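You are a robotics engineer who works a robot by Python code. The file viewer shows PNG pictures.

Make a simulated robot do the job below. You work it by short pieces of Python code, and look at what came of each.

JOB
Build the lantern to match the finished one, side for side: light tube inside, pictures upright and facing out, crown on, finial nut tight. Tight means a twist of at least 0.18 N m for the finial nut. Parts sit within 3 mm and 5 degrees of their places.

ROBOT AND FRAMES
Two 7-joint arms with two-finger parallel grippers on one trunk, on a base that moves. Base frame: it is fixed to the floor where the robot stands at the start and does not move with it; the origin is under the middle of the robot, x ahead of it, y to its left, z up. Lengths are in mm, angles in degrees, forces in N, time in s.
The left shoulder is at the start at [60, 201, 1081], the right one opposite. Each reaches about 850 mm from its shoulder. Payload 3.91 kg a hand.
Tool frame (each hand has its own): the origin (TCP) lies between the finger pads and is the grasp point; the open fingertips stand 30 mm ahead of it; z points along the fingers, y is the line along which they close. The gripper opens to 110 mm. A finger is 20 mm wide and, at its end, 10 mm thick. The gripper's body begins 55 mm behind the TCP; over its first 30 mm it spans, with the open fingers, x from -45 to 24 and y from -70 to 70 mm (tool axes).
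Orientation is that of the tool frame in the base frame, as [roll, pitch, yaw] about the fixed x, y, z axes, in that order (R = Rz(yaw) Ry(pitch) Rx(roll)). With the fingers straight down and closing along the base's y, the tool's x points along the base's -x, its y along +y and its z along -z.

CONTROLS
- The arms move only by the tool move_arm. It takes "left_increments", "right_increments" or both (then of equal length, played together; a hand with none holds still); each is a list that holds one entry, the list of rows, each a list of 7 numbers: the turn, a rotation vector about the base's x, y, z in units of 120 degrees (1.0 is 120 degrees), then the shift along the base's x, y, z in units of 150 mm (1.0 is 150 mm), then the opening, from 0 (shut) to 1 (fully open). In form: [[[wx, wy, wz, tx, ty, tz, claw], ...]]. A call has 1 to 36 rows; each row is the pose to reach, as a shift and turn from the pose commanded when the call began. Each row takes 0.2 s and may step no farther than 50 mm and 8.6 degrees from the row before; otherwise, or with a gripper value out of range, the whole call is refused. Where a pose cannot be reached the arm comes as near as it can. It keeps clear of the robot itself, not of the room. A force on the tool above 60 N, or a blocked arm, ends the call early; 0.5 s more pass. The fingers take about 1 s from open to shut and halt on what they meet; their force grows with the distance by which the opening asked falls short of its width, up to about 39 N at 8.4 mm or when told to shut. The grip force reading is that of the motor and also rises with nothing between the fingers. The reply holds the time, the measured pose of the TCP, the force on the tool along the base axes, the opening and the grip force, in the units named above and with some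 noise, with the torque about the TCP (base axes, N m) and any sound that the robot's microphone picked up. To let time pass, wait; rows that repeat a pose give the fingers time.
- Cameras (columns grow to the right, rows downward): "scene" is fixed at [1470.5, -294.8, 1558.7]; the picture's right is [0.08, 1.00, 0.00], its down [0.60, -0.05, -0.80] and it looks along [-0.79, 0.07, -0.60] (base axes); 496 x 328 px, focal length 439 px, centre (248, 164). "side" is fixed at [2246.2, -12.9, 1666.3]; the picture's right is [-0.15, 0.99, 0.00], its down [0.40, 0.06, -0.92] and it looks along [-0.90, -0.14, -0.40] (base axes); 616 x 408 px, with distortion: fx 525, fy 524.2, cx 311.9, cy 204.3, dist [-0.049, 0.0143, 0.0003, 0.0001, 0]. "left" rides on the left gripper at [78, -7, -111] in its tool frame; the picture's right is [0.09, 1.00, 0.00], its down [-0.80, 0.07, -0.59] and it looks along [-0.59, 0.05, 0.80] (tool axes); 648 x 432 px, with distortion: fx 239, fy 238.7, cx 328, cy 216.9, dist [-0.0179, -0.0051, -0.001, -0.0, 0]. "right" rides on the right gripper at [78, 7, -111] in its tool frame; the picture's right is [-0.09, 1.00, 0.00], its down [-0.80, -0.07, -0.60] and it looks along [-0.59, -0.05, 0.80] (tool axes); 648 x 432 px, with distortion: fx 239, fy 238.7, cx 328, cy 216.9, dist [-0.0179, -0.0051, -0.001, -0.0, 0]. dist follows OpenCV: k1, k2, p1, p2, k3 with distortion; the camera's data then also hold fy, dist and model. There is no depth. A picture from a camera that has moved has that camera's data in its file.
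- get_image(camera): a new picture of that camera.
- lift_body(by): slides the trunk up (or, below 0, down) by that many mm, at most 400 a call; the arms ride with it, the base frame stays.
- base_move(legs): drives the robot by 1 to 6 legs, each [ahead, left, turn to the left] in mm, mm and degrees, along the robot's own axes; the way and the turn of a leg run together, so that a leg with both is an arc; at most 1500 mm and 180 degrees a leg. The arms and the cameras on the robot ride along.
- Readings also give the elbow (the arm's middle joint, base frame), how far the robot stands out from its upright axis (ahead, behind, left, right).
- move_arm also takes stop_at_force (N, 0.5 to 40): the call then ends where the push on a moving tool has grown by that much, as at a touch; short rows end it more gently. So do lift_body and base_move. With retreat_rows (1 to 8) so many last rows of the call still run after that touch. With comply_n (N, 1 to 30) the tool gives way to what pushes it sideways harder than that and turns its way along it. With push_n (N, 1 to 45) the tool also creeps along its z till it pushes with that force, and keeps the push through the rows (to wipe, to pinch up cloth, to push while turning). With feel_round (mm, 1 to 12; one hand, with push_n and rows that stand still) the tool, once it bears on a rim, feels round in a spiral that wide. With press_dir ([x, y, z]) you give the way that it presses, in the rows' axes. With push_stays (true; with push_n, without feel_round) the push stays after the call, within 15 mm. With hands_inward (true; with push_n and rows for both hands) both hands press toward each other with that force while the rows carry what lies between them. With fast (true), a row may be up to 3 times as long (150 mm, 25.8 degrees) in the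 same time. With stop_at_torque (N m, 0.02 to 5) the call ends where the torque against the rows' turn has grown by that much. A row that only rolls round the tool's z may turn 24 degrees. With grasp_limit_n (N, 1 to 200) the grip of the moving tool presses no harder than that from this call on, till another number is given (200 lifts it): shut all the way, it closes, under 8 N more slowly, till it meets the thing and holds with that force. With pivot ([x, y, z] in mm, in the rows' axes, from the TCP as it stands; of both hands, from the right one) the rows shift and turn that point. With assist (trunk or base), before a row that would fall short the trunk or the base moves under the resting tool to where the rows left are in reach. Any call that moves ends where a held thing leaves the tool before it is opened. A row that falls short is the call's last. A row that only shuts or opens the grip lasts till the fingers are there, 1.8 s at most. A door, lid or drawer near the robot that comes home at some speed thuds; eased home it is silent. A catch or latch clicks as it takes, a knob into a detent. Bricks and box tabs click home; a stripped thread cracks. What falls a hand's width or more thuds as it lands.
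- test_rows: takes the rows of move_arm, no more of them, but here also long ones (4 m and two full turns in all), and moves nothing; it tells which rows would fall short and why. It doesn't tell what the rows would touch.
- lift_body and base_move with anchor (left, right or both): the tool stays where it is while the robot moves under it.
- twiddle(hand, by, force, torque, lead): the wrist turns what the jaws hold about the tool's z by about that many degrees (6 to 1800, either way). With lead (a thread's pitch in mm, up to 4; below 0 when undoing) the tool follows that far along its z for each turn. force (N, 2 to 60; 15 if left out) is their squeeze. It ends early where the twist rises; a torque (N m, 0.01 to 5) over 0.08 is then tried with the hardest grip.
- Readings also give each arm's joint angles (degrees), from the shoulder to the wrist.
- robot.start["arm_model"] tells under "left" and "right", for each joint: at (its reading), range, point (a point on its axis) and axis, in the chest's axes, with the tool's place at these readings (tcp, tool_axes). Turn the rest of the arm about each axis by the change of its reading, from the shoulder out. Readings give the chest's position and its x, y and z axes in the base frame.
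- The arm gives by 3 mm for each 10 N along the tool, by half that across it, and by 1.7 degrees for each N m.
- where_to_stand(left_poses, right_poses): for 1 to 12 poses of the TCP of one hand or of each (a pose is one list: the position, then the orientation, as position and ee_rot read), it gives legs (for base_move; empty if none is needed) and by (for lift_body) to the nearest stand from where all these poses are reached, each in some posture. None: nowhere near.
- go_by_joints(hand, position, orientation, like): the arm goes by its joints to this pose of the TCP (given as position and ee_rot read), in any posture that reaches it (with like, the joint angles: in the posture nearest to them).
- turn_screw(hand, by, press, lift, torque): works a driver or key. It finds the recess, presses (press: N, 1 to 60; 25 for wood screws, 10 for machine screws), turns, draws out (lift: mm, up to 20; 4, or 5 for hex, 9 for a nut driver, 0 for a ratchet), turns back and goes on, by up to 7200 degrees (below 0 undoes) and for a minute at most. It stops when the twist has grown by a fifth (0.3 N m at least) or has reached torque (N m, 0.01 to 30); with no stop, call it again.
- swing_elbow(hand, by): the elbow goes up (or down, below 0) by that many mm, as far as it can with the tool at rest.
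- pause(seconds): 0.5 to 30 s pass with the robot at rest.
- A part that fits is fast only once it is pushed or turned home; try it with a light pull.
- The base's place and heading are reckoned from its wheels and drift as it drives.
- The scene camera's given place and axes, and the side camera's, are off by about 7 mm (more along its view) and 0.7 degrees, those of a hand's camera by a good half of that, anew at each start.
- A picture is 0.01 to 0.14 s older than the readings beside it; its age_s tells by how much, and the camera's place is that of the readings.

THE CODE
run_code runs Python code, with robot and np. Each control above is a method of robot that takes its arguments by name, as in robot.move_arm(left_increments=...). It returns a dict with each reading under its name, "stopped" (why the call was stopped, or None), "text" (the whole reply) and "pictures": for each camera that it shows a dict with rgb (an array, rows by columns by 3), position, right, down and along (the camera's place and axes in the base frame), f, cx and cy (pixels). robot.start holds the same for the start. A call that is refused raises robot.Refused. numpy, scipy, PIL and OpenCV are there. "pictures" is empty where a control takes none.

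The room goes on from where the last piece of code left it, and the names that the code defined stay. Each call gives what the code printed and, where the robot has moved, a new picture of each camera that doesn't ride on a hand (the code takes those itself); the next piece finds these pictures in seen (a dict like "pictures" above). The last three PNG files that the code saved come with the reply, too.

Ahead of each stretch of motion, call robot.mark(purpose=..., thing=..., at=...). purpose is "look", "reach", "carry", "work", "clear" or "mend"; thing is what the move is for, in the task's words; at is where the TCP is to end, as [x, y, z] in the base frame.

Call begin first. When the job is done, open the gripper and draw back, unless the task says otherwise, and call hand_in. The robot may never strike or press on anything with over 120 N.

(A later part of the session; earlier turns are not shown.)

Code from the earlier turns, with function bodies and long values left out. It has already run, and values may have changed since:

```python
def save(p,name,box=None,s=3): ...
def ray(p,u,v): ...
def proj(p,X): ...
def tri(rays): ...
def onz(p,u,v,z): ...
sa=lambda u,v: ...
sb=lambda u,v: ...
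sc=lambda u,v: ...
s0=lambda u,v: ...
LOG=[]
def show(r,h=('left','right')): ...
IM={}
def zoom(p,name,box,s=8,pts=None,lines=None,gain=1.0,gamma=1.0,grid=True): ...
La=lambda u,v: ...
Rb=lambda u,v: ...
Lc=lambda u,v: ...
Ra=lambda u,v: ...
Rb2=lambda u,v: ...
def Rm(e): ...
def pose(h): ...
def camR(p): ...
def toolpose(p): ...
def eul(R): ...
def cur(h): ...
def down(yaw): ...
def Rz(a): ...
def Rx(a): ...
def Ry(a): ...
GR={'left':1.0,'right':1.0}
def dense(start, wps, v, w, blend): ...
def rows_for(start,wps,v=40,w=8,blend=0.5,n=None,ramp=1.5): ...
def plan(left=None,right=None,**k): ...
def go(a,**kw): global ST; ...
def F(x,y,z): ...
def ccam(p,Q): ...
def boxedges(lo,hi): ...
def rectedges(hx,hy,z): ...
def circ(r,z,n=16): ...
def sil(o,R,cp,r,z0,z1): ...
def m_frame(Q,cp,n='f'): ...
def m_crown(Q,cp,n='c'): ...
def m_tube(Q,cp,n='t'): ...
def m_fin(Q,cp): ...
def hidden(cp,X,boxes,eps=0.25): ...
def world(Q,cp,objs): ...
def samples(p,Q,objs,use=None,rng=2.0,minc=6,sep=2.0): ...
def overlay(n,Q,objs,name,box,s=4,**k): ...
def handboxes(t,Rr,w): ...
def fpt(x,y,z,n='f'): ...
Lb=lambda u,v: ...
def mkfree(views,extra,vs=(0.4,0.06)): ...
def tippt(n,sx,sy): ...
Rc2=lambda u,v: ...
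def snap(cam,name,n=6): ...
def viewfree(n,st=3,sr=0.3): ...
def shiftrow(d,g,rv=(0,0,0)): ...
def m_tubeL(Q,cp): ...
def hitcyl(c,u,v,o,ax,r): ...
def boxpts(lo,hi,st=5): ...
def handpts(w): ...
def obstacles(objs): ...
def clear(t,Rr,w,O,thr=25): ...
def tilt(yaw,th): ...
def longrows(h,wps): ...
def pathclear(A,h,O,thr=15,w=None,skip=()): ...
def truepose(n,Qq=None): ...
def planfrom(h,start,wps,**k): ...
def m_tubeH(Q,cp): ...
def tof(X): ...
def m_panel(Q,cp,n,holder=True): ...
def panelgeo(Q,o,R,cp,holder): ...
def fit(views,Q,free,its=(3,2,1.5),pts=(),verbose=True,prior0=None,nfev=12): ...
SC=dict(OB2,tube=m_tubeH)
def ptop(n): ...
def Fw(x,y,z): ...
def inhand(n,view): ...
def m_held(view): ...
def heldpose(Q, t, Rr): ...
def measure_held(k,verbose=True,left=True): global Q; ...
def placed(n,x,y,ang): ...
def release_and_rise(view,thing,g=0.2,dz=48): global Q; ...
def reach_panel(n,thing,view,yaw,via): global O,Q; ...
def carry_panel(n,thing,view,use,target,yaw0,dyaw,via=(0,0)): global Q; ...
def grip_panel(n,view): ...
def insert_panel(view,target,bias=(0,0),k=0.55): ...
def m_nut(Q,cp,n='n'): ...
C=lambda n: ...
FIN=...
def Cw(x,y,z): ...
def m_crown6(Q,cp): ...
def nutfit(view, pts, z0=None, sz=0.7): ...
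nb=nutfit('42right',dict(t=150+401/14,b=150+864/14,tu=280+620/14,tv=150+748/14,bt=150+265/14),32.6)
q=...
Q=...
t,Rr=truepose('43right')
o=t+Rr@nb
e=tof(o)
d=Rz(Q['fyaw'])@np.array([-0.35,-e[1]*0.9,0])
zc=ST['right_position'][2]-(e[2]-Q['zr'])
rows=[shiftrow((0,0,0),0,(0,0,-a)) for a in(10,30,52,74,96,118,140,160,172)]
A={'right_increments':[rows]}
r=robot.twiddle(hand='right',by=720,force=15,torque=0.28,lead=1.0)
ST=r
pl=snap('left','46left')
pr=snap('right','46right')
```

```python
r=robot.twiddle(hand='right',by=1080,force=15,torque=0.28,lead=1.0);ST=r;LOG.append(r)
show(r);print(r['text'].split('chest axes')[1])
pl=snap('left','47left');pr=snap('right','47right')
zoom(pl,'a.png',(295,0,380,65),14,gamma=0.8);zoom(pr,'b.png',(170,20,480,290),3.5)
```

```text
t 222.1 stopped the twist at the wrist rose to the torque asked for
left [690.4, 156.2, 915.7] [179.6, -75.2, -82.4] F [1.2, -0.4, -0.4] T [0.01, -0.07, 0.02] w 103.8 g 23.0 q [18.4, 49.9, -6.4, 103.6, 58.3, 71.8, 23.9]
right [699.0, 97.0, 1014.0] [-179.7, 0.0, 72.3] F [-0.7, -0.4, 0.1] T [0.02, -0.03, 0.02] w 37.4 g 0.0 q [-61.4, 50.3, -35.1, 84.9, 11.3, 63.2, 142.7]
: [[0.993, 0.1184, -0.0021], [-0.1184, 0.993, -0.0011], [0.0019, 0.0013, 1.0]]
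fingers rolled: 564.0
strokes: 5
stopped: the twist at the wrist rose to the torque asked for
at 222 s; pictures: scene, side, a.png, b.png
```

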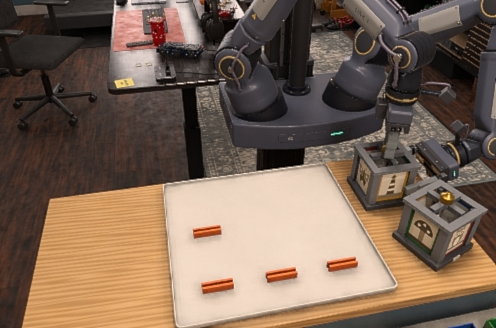

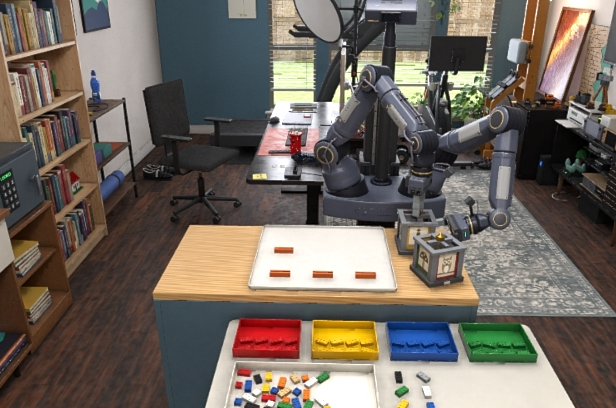

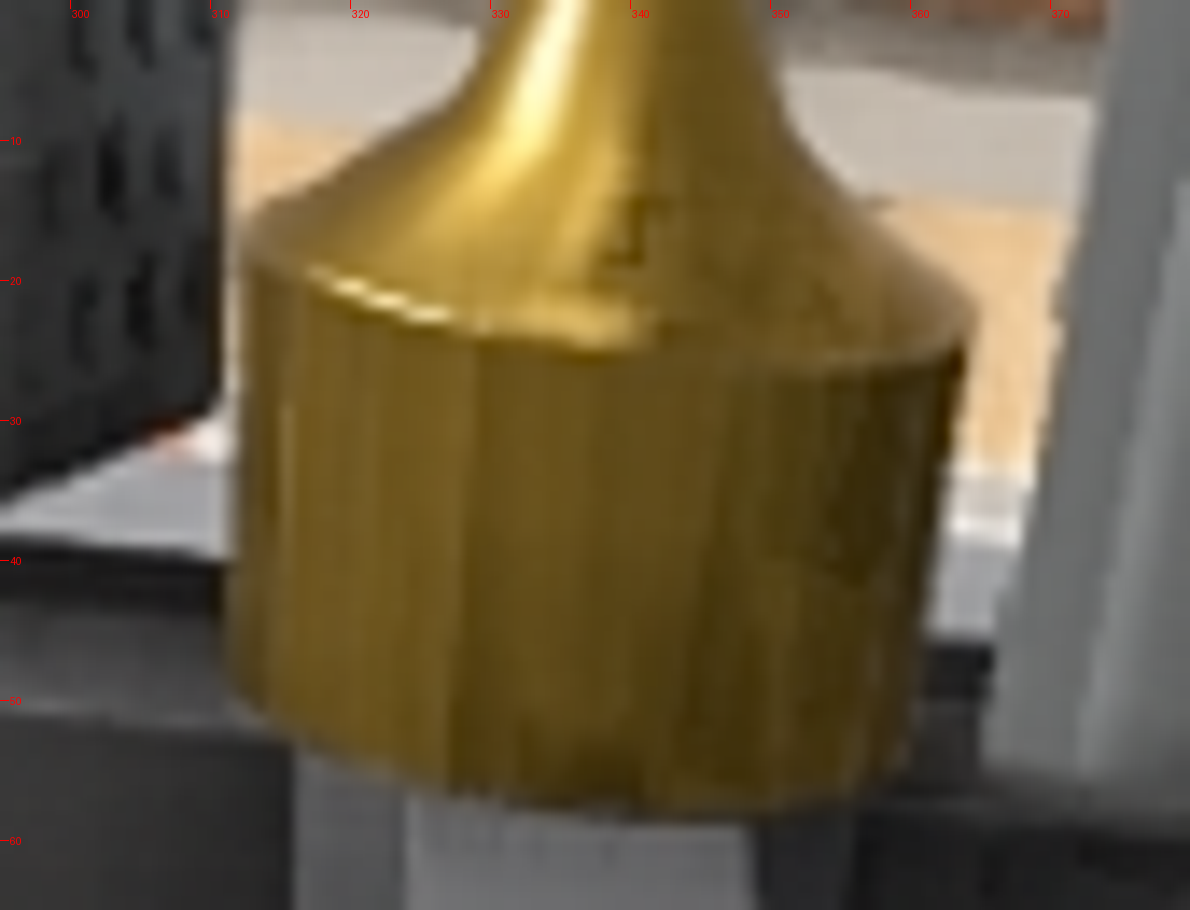

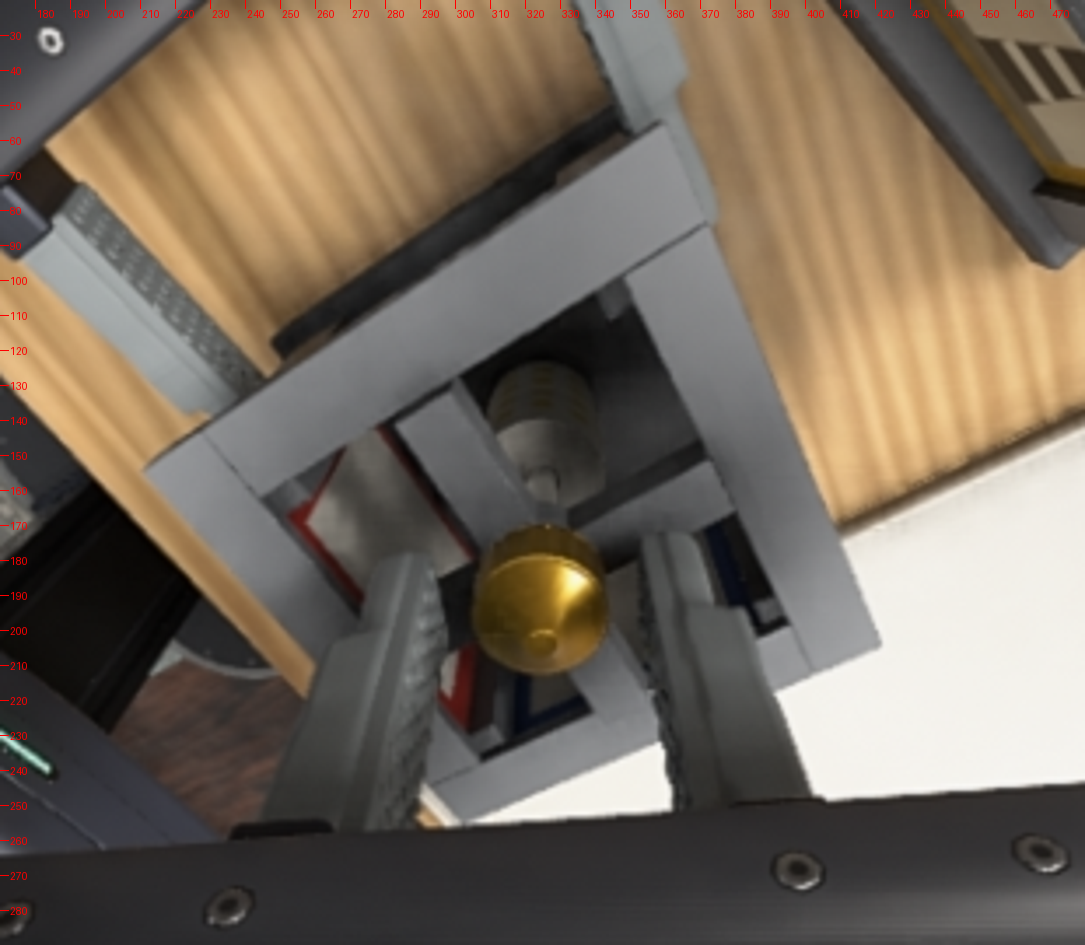

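```python
tr_,Rr=toolpose(IM['47right']);tl,Rl=toolpose(IM['47left'])
GR['right']=0.34;GR['left']=1.0
robot.mark(purpose='clear',thing='lantern',at=(tr_+[0,-20,110]).round().tolist())
by=Rz(Q['fyaw'])@np.array([0,1.,0])
Lr=planfrom('left',(tl,Rl),[(tl+by*40+[0,0,8],Rl,1.0),(tl+by*115+[0,0,45],Rl,1.0)],n=8,ramp=2.5)['left_increments'][0]
Rw=planfrom('right',(tr_,Rr),[(tr_+[0,0,45],Rr,0.4),(tr_+[0,-20,110],Rr,1.0)],n=8,ramp=2.5)['right_increments'][0]
A={'left_increments':[[shiftrow((0,0,0),1.0)]+Lr],'right_increments':[[shiftrow((0,0,0),0.38)]+Rw]}
tx=robot.test_rows(**A)['text'];print(tx);assert tx.startswith('every row')
r=go(A);print(r['text'].split('chest axes')[1])
pl=snap('left','48left');pr=snap('right','48right');ps=snap('scene','48scene');pd=snap('side','48side')
Q.update(nx=Q['fx'],ny=Q['fy'],nz=979.4,nr=12.9)
S=dict(SC,nut=m_nut);S.pop('fin');S.update(g=FIN['g'],k=FIN['k'],box=FIN['box'],m=FIN['m'])
for v in('48left','48right'): Q=fit([(v,S,('g','k','frame'))],Q,viewfree(v,2.5,0.15),its=(5,4,3,2,1.5))
q=fit([(v,S,('frame','crown','nut','m')) for v in('48left','48right')],Q,dict(fx=2,fy=2,fyaw=1,wx=2,wy=2,wz=2,wyaw=1,wp=1,wr=1,nx=2,ny=2,nz=2,mz=2),its=(2,1.5))
zoom(pl,'a.png',(0,0,450,230),3,grid=False);zoom(pr,'b.png',(100,0,600,290),2.8,grid=False);zoom(ps,'c.png',(330,125,496,280),7,grid=False)
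```

```text
every row is in reach
t 225.1 stopped None
left [676.7, 269.7, 959.4] [179.3, -75.2, -82.1] F [-0.3, 0.0, 0.0] T [-0.01, -0.01, -0.02] w 110.0 g 0.1 q [26.5, 43.2, -11.4, 94.0, 48.6, 88.4, 30.6]
right [699.8, 78.0, 1123.4] [-179.6, 0.3, 72.4] F [0.4, 0.0, 0.7] T [0.02, 0.0, 0.0] w 109.5 g 0.1 q [-63.7, 41.8, -38.0, 76.2, 7.5, 80.0, 143.6]
: [[0.993, 0.1184, -0.0019], [-0.1184, 0.993, -0.0013], [0.0017, 0.0015, 1.0]]
48left/frame:241,0.32 48left/g:266,0.24 48left/k:395,0.24
48left_tx 0.66(0.20), 48left_ty -1.13(0.18), 48left_tz 0.50(0.16), 48left_rx 0.10(0.04), 48left_ry -0.06(0.03), 48left_rz -0.19(0.04)
48right/frame:8,0.13 48right/g:78,0.19 48right/k:156,0.11
48right_tx 3.71(0.59), 48right_ty -1.23(0.58), 48right_tz 0.26(0.73), 48right_rx 0.15(0.10), 48right_ry -0.01(0.08), 48right_rz -0.00(0.07)
48left/crown:314,0.22 48left/frame:243,0.30 48left/m:26,0.43 48left/nut:24,0.30 48right/crown:460,0.25 48right/frame:5,0.48 48right/nut:27,0.82
fx 699.38(0.17), fy 96.22(0.14), fyaw 7.37(0.22), wx 698.58(0.04), wy 96.89(0.04), wz 963.81(0.04), wyaw 7.28(0.05), wp -0.07(0.06), wr 0.15(0.04), nx 699.20(0.15), ny 96.62(0.24), nz 980.10(0.19), mz 980.83(0.13)
at 225 s; pictures: scene, side, a.png, b.png, c.png
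```

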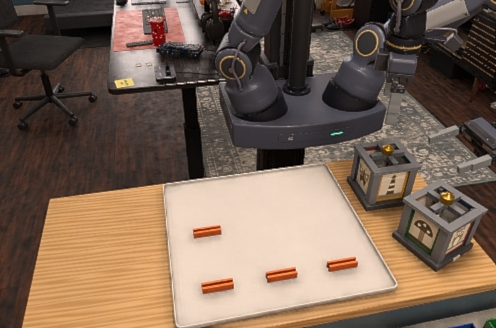

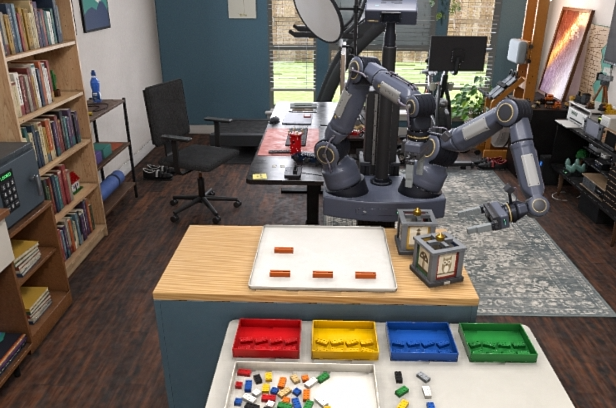

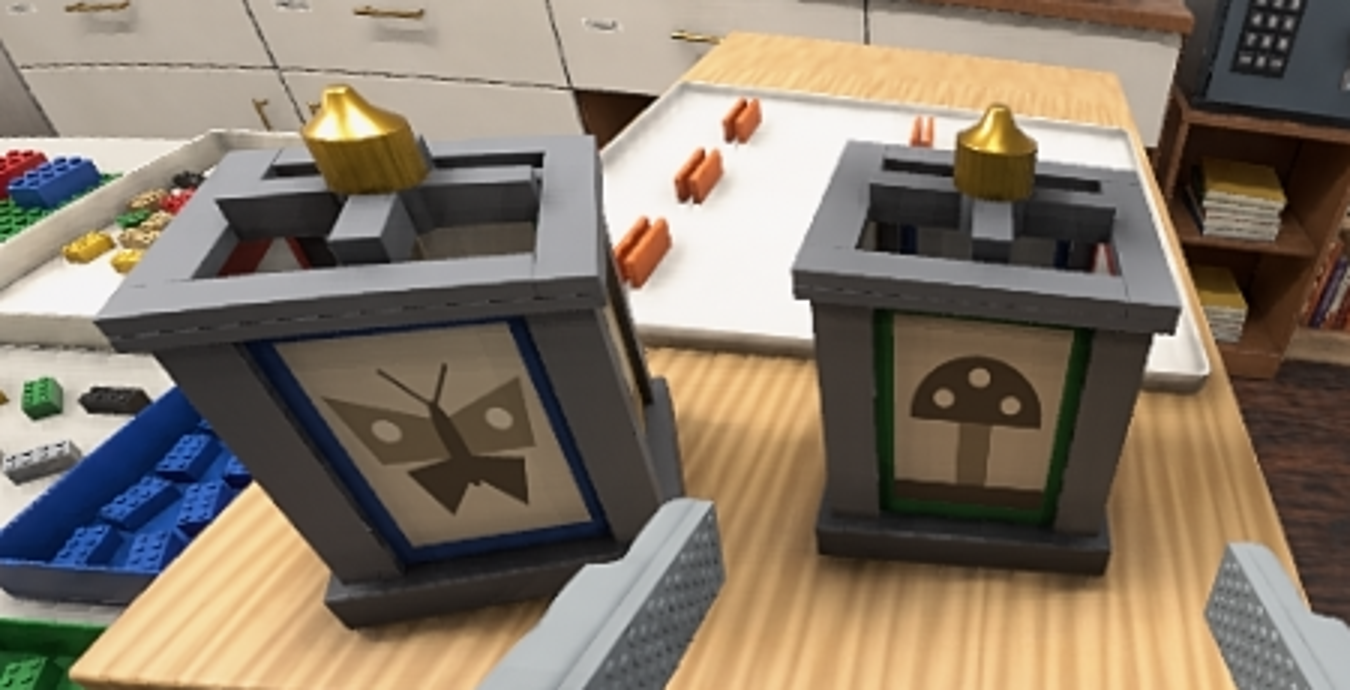

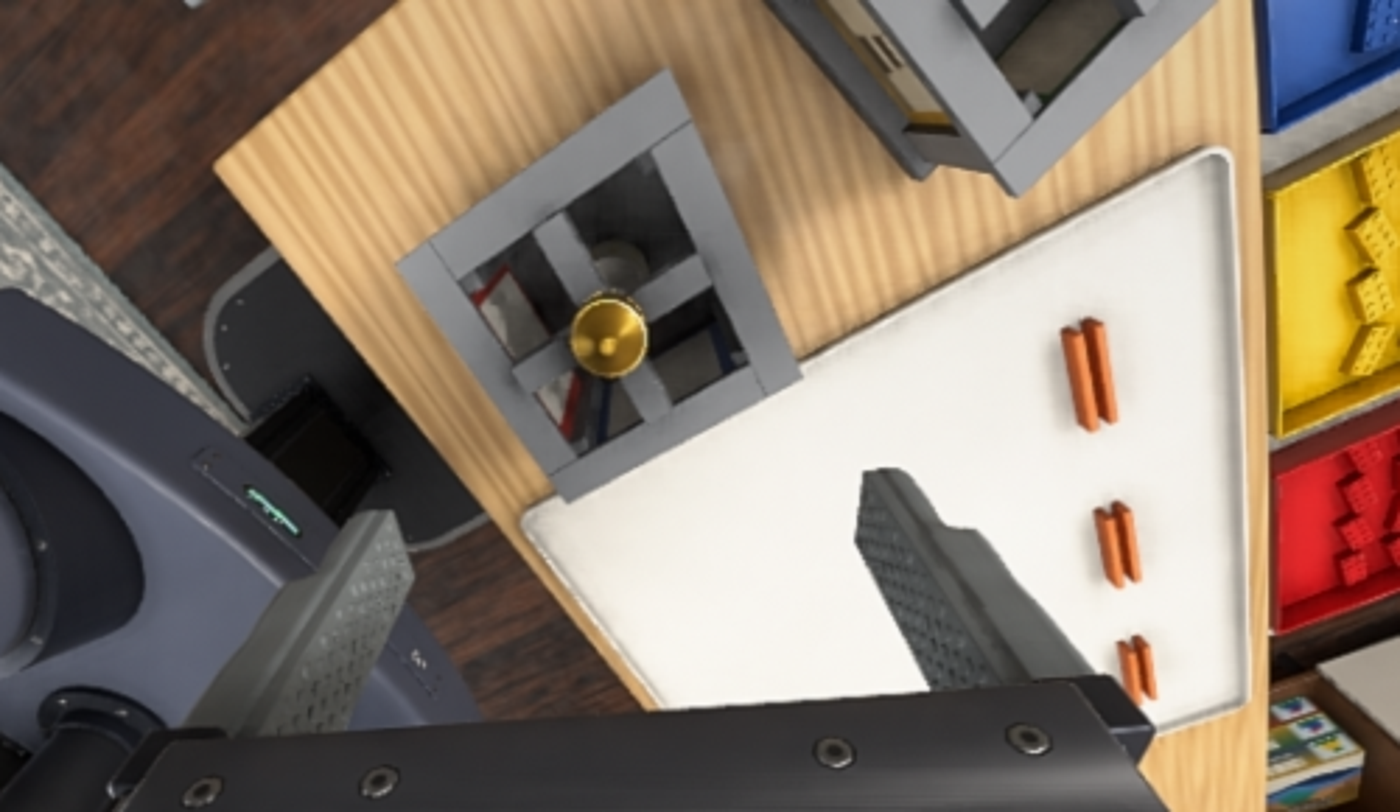

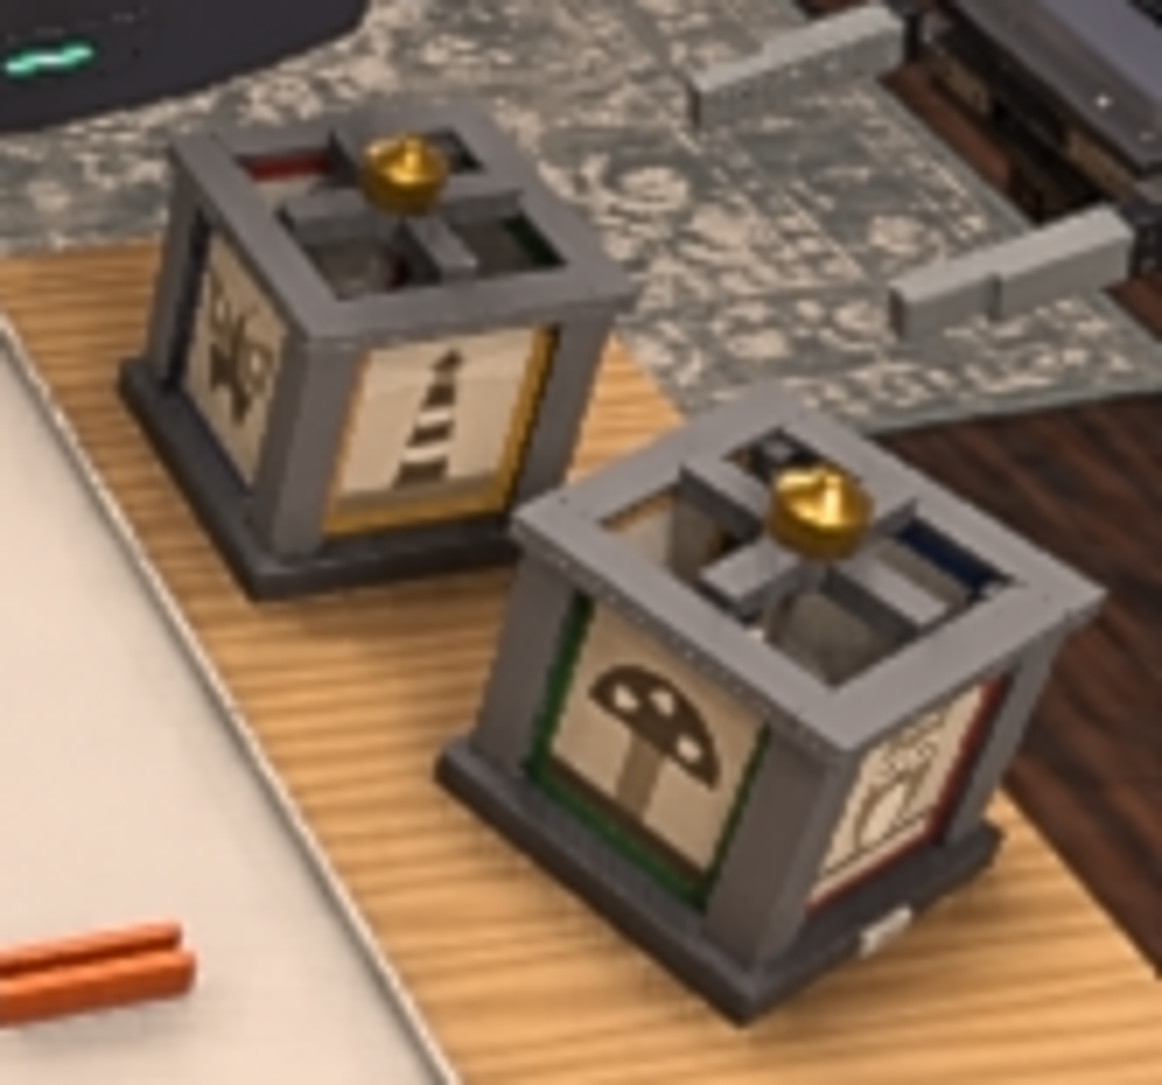

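Request:
hand_in()

```text
Handed in.
```

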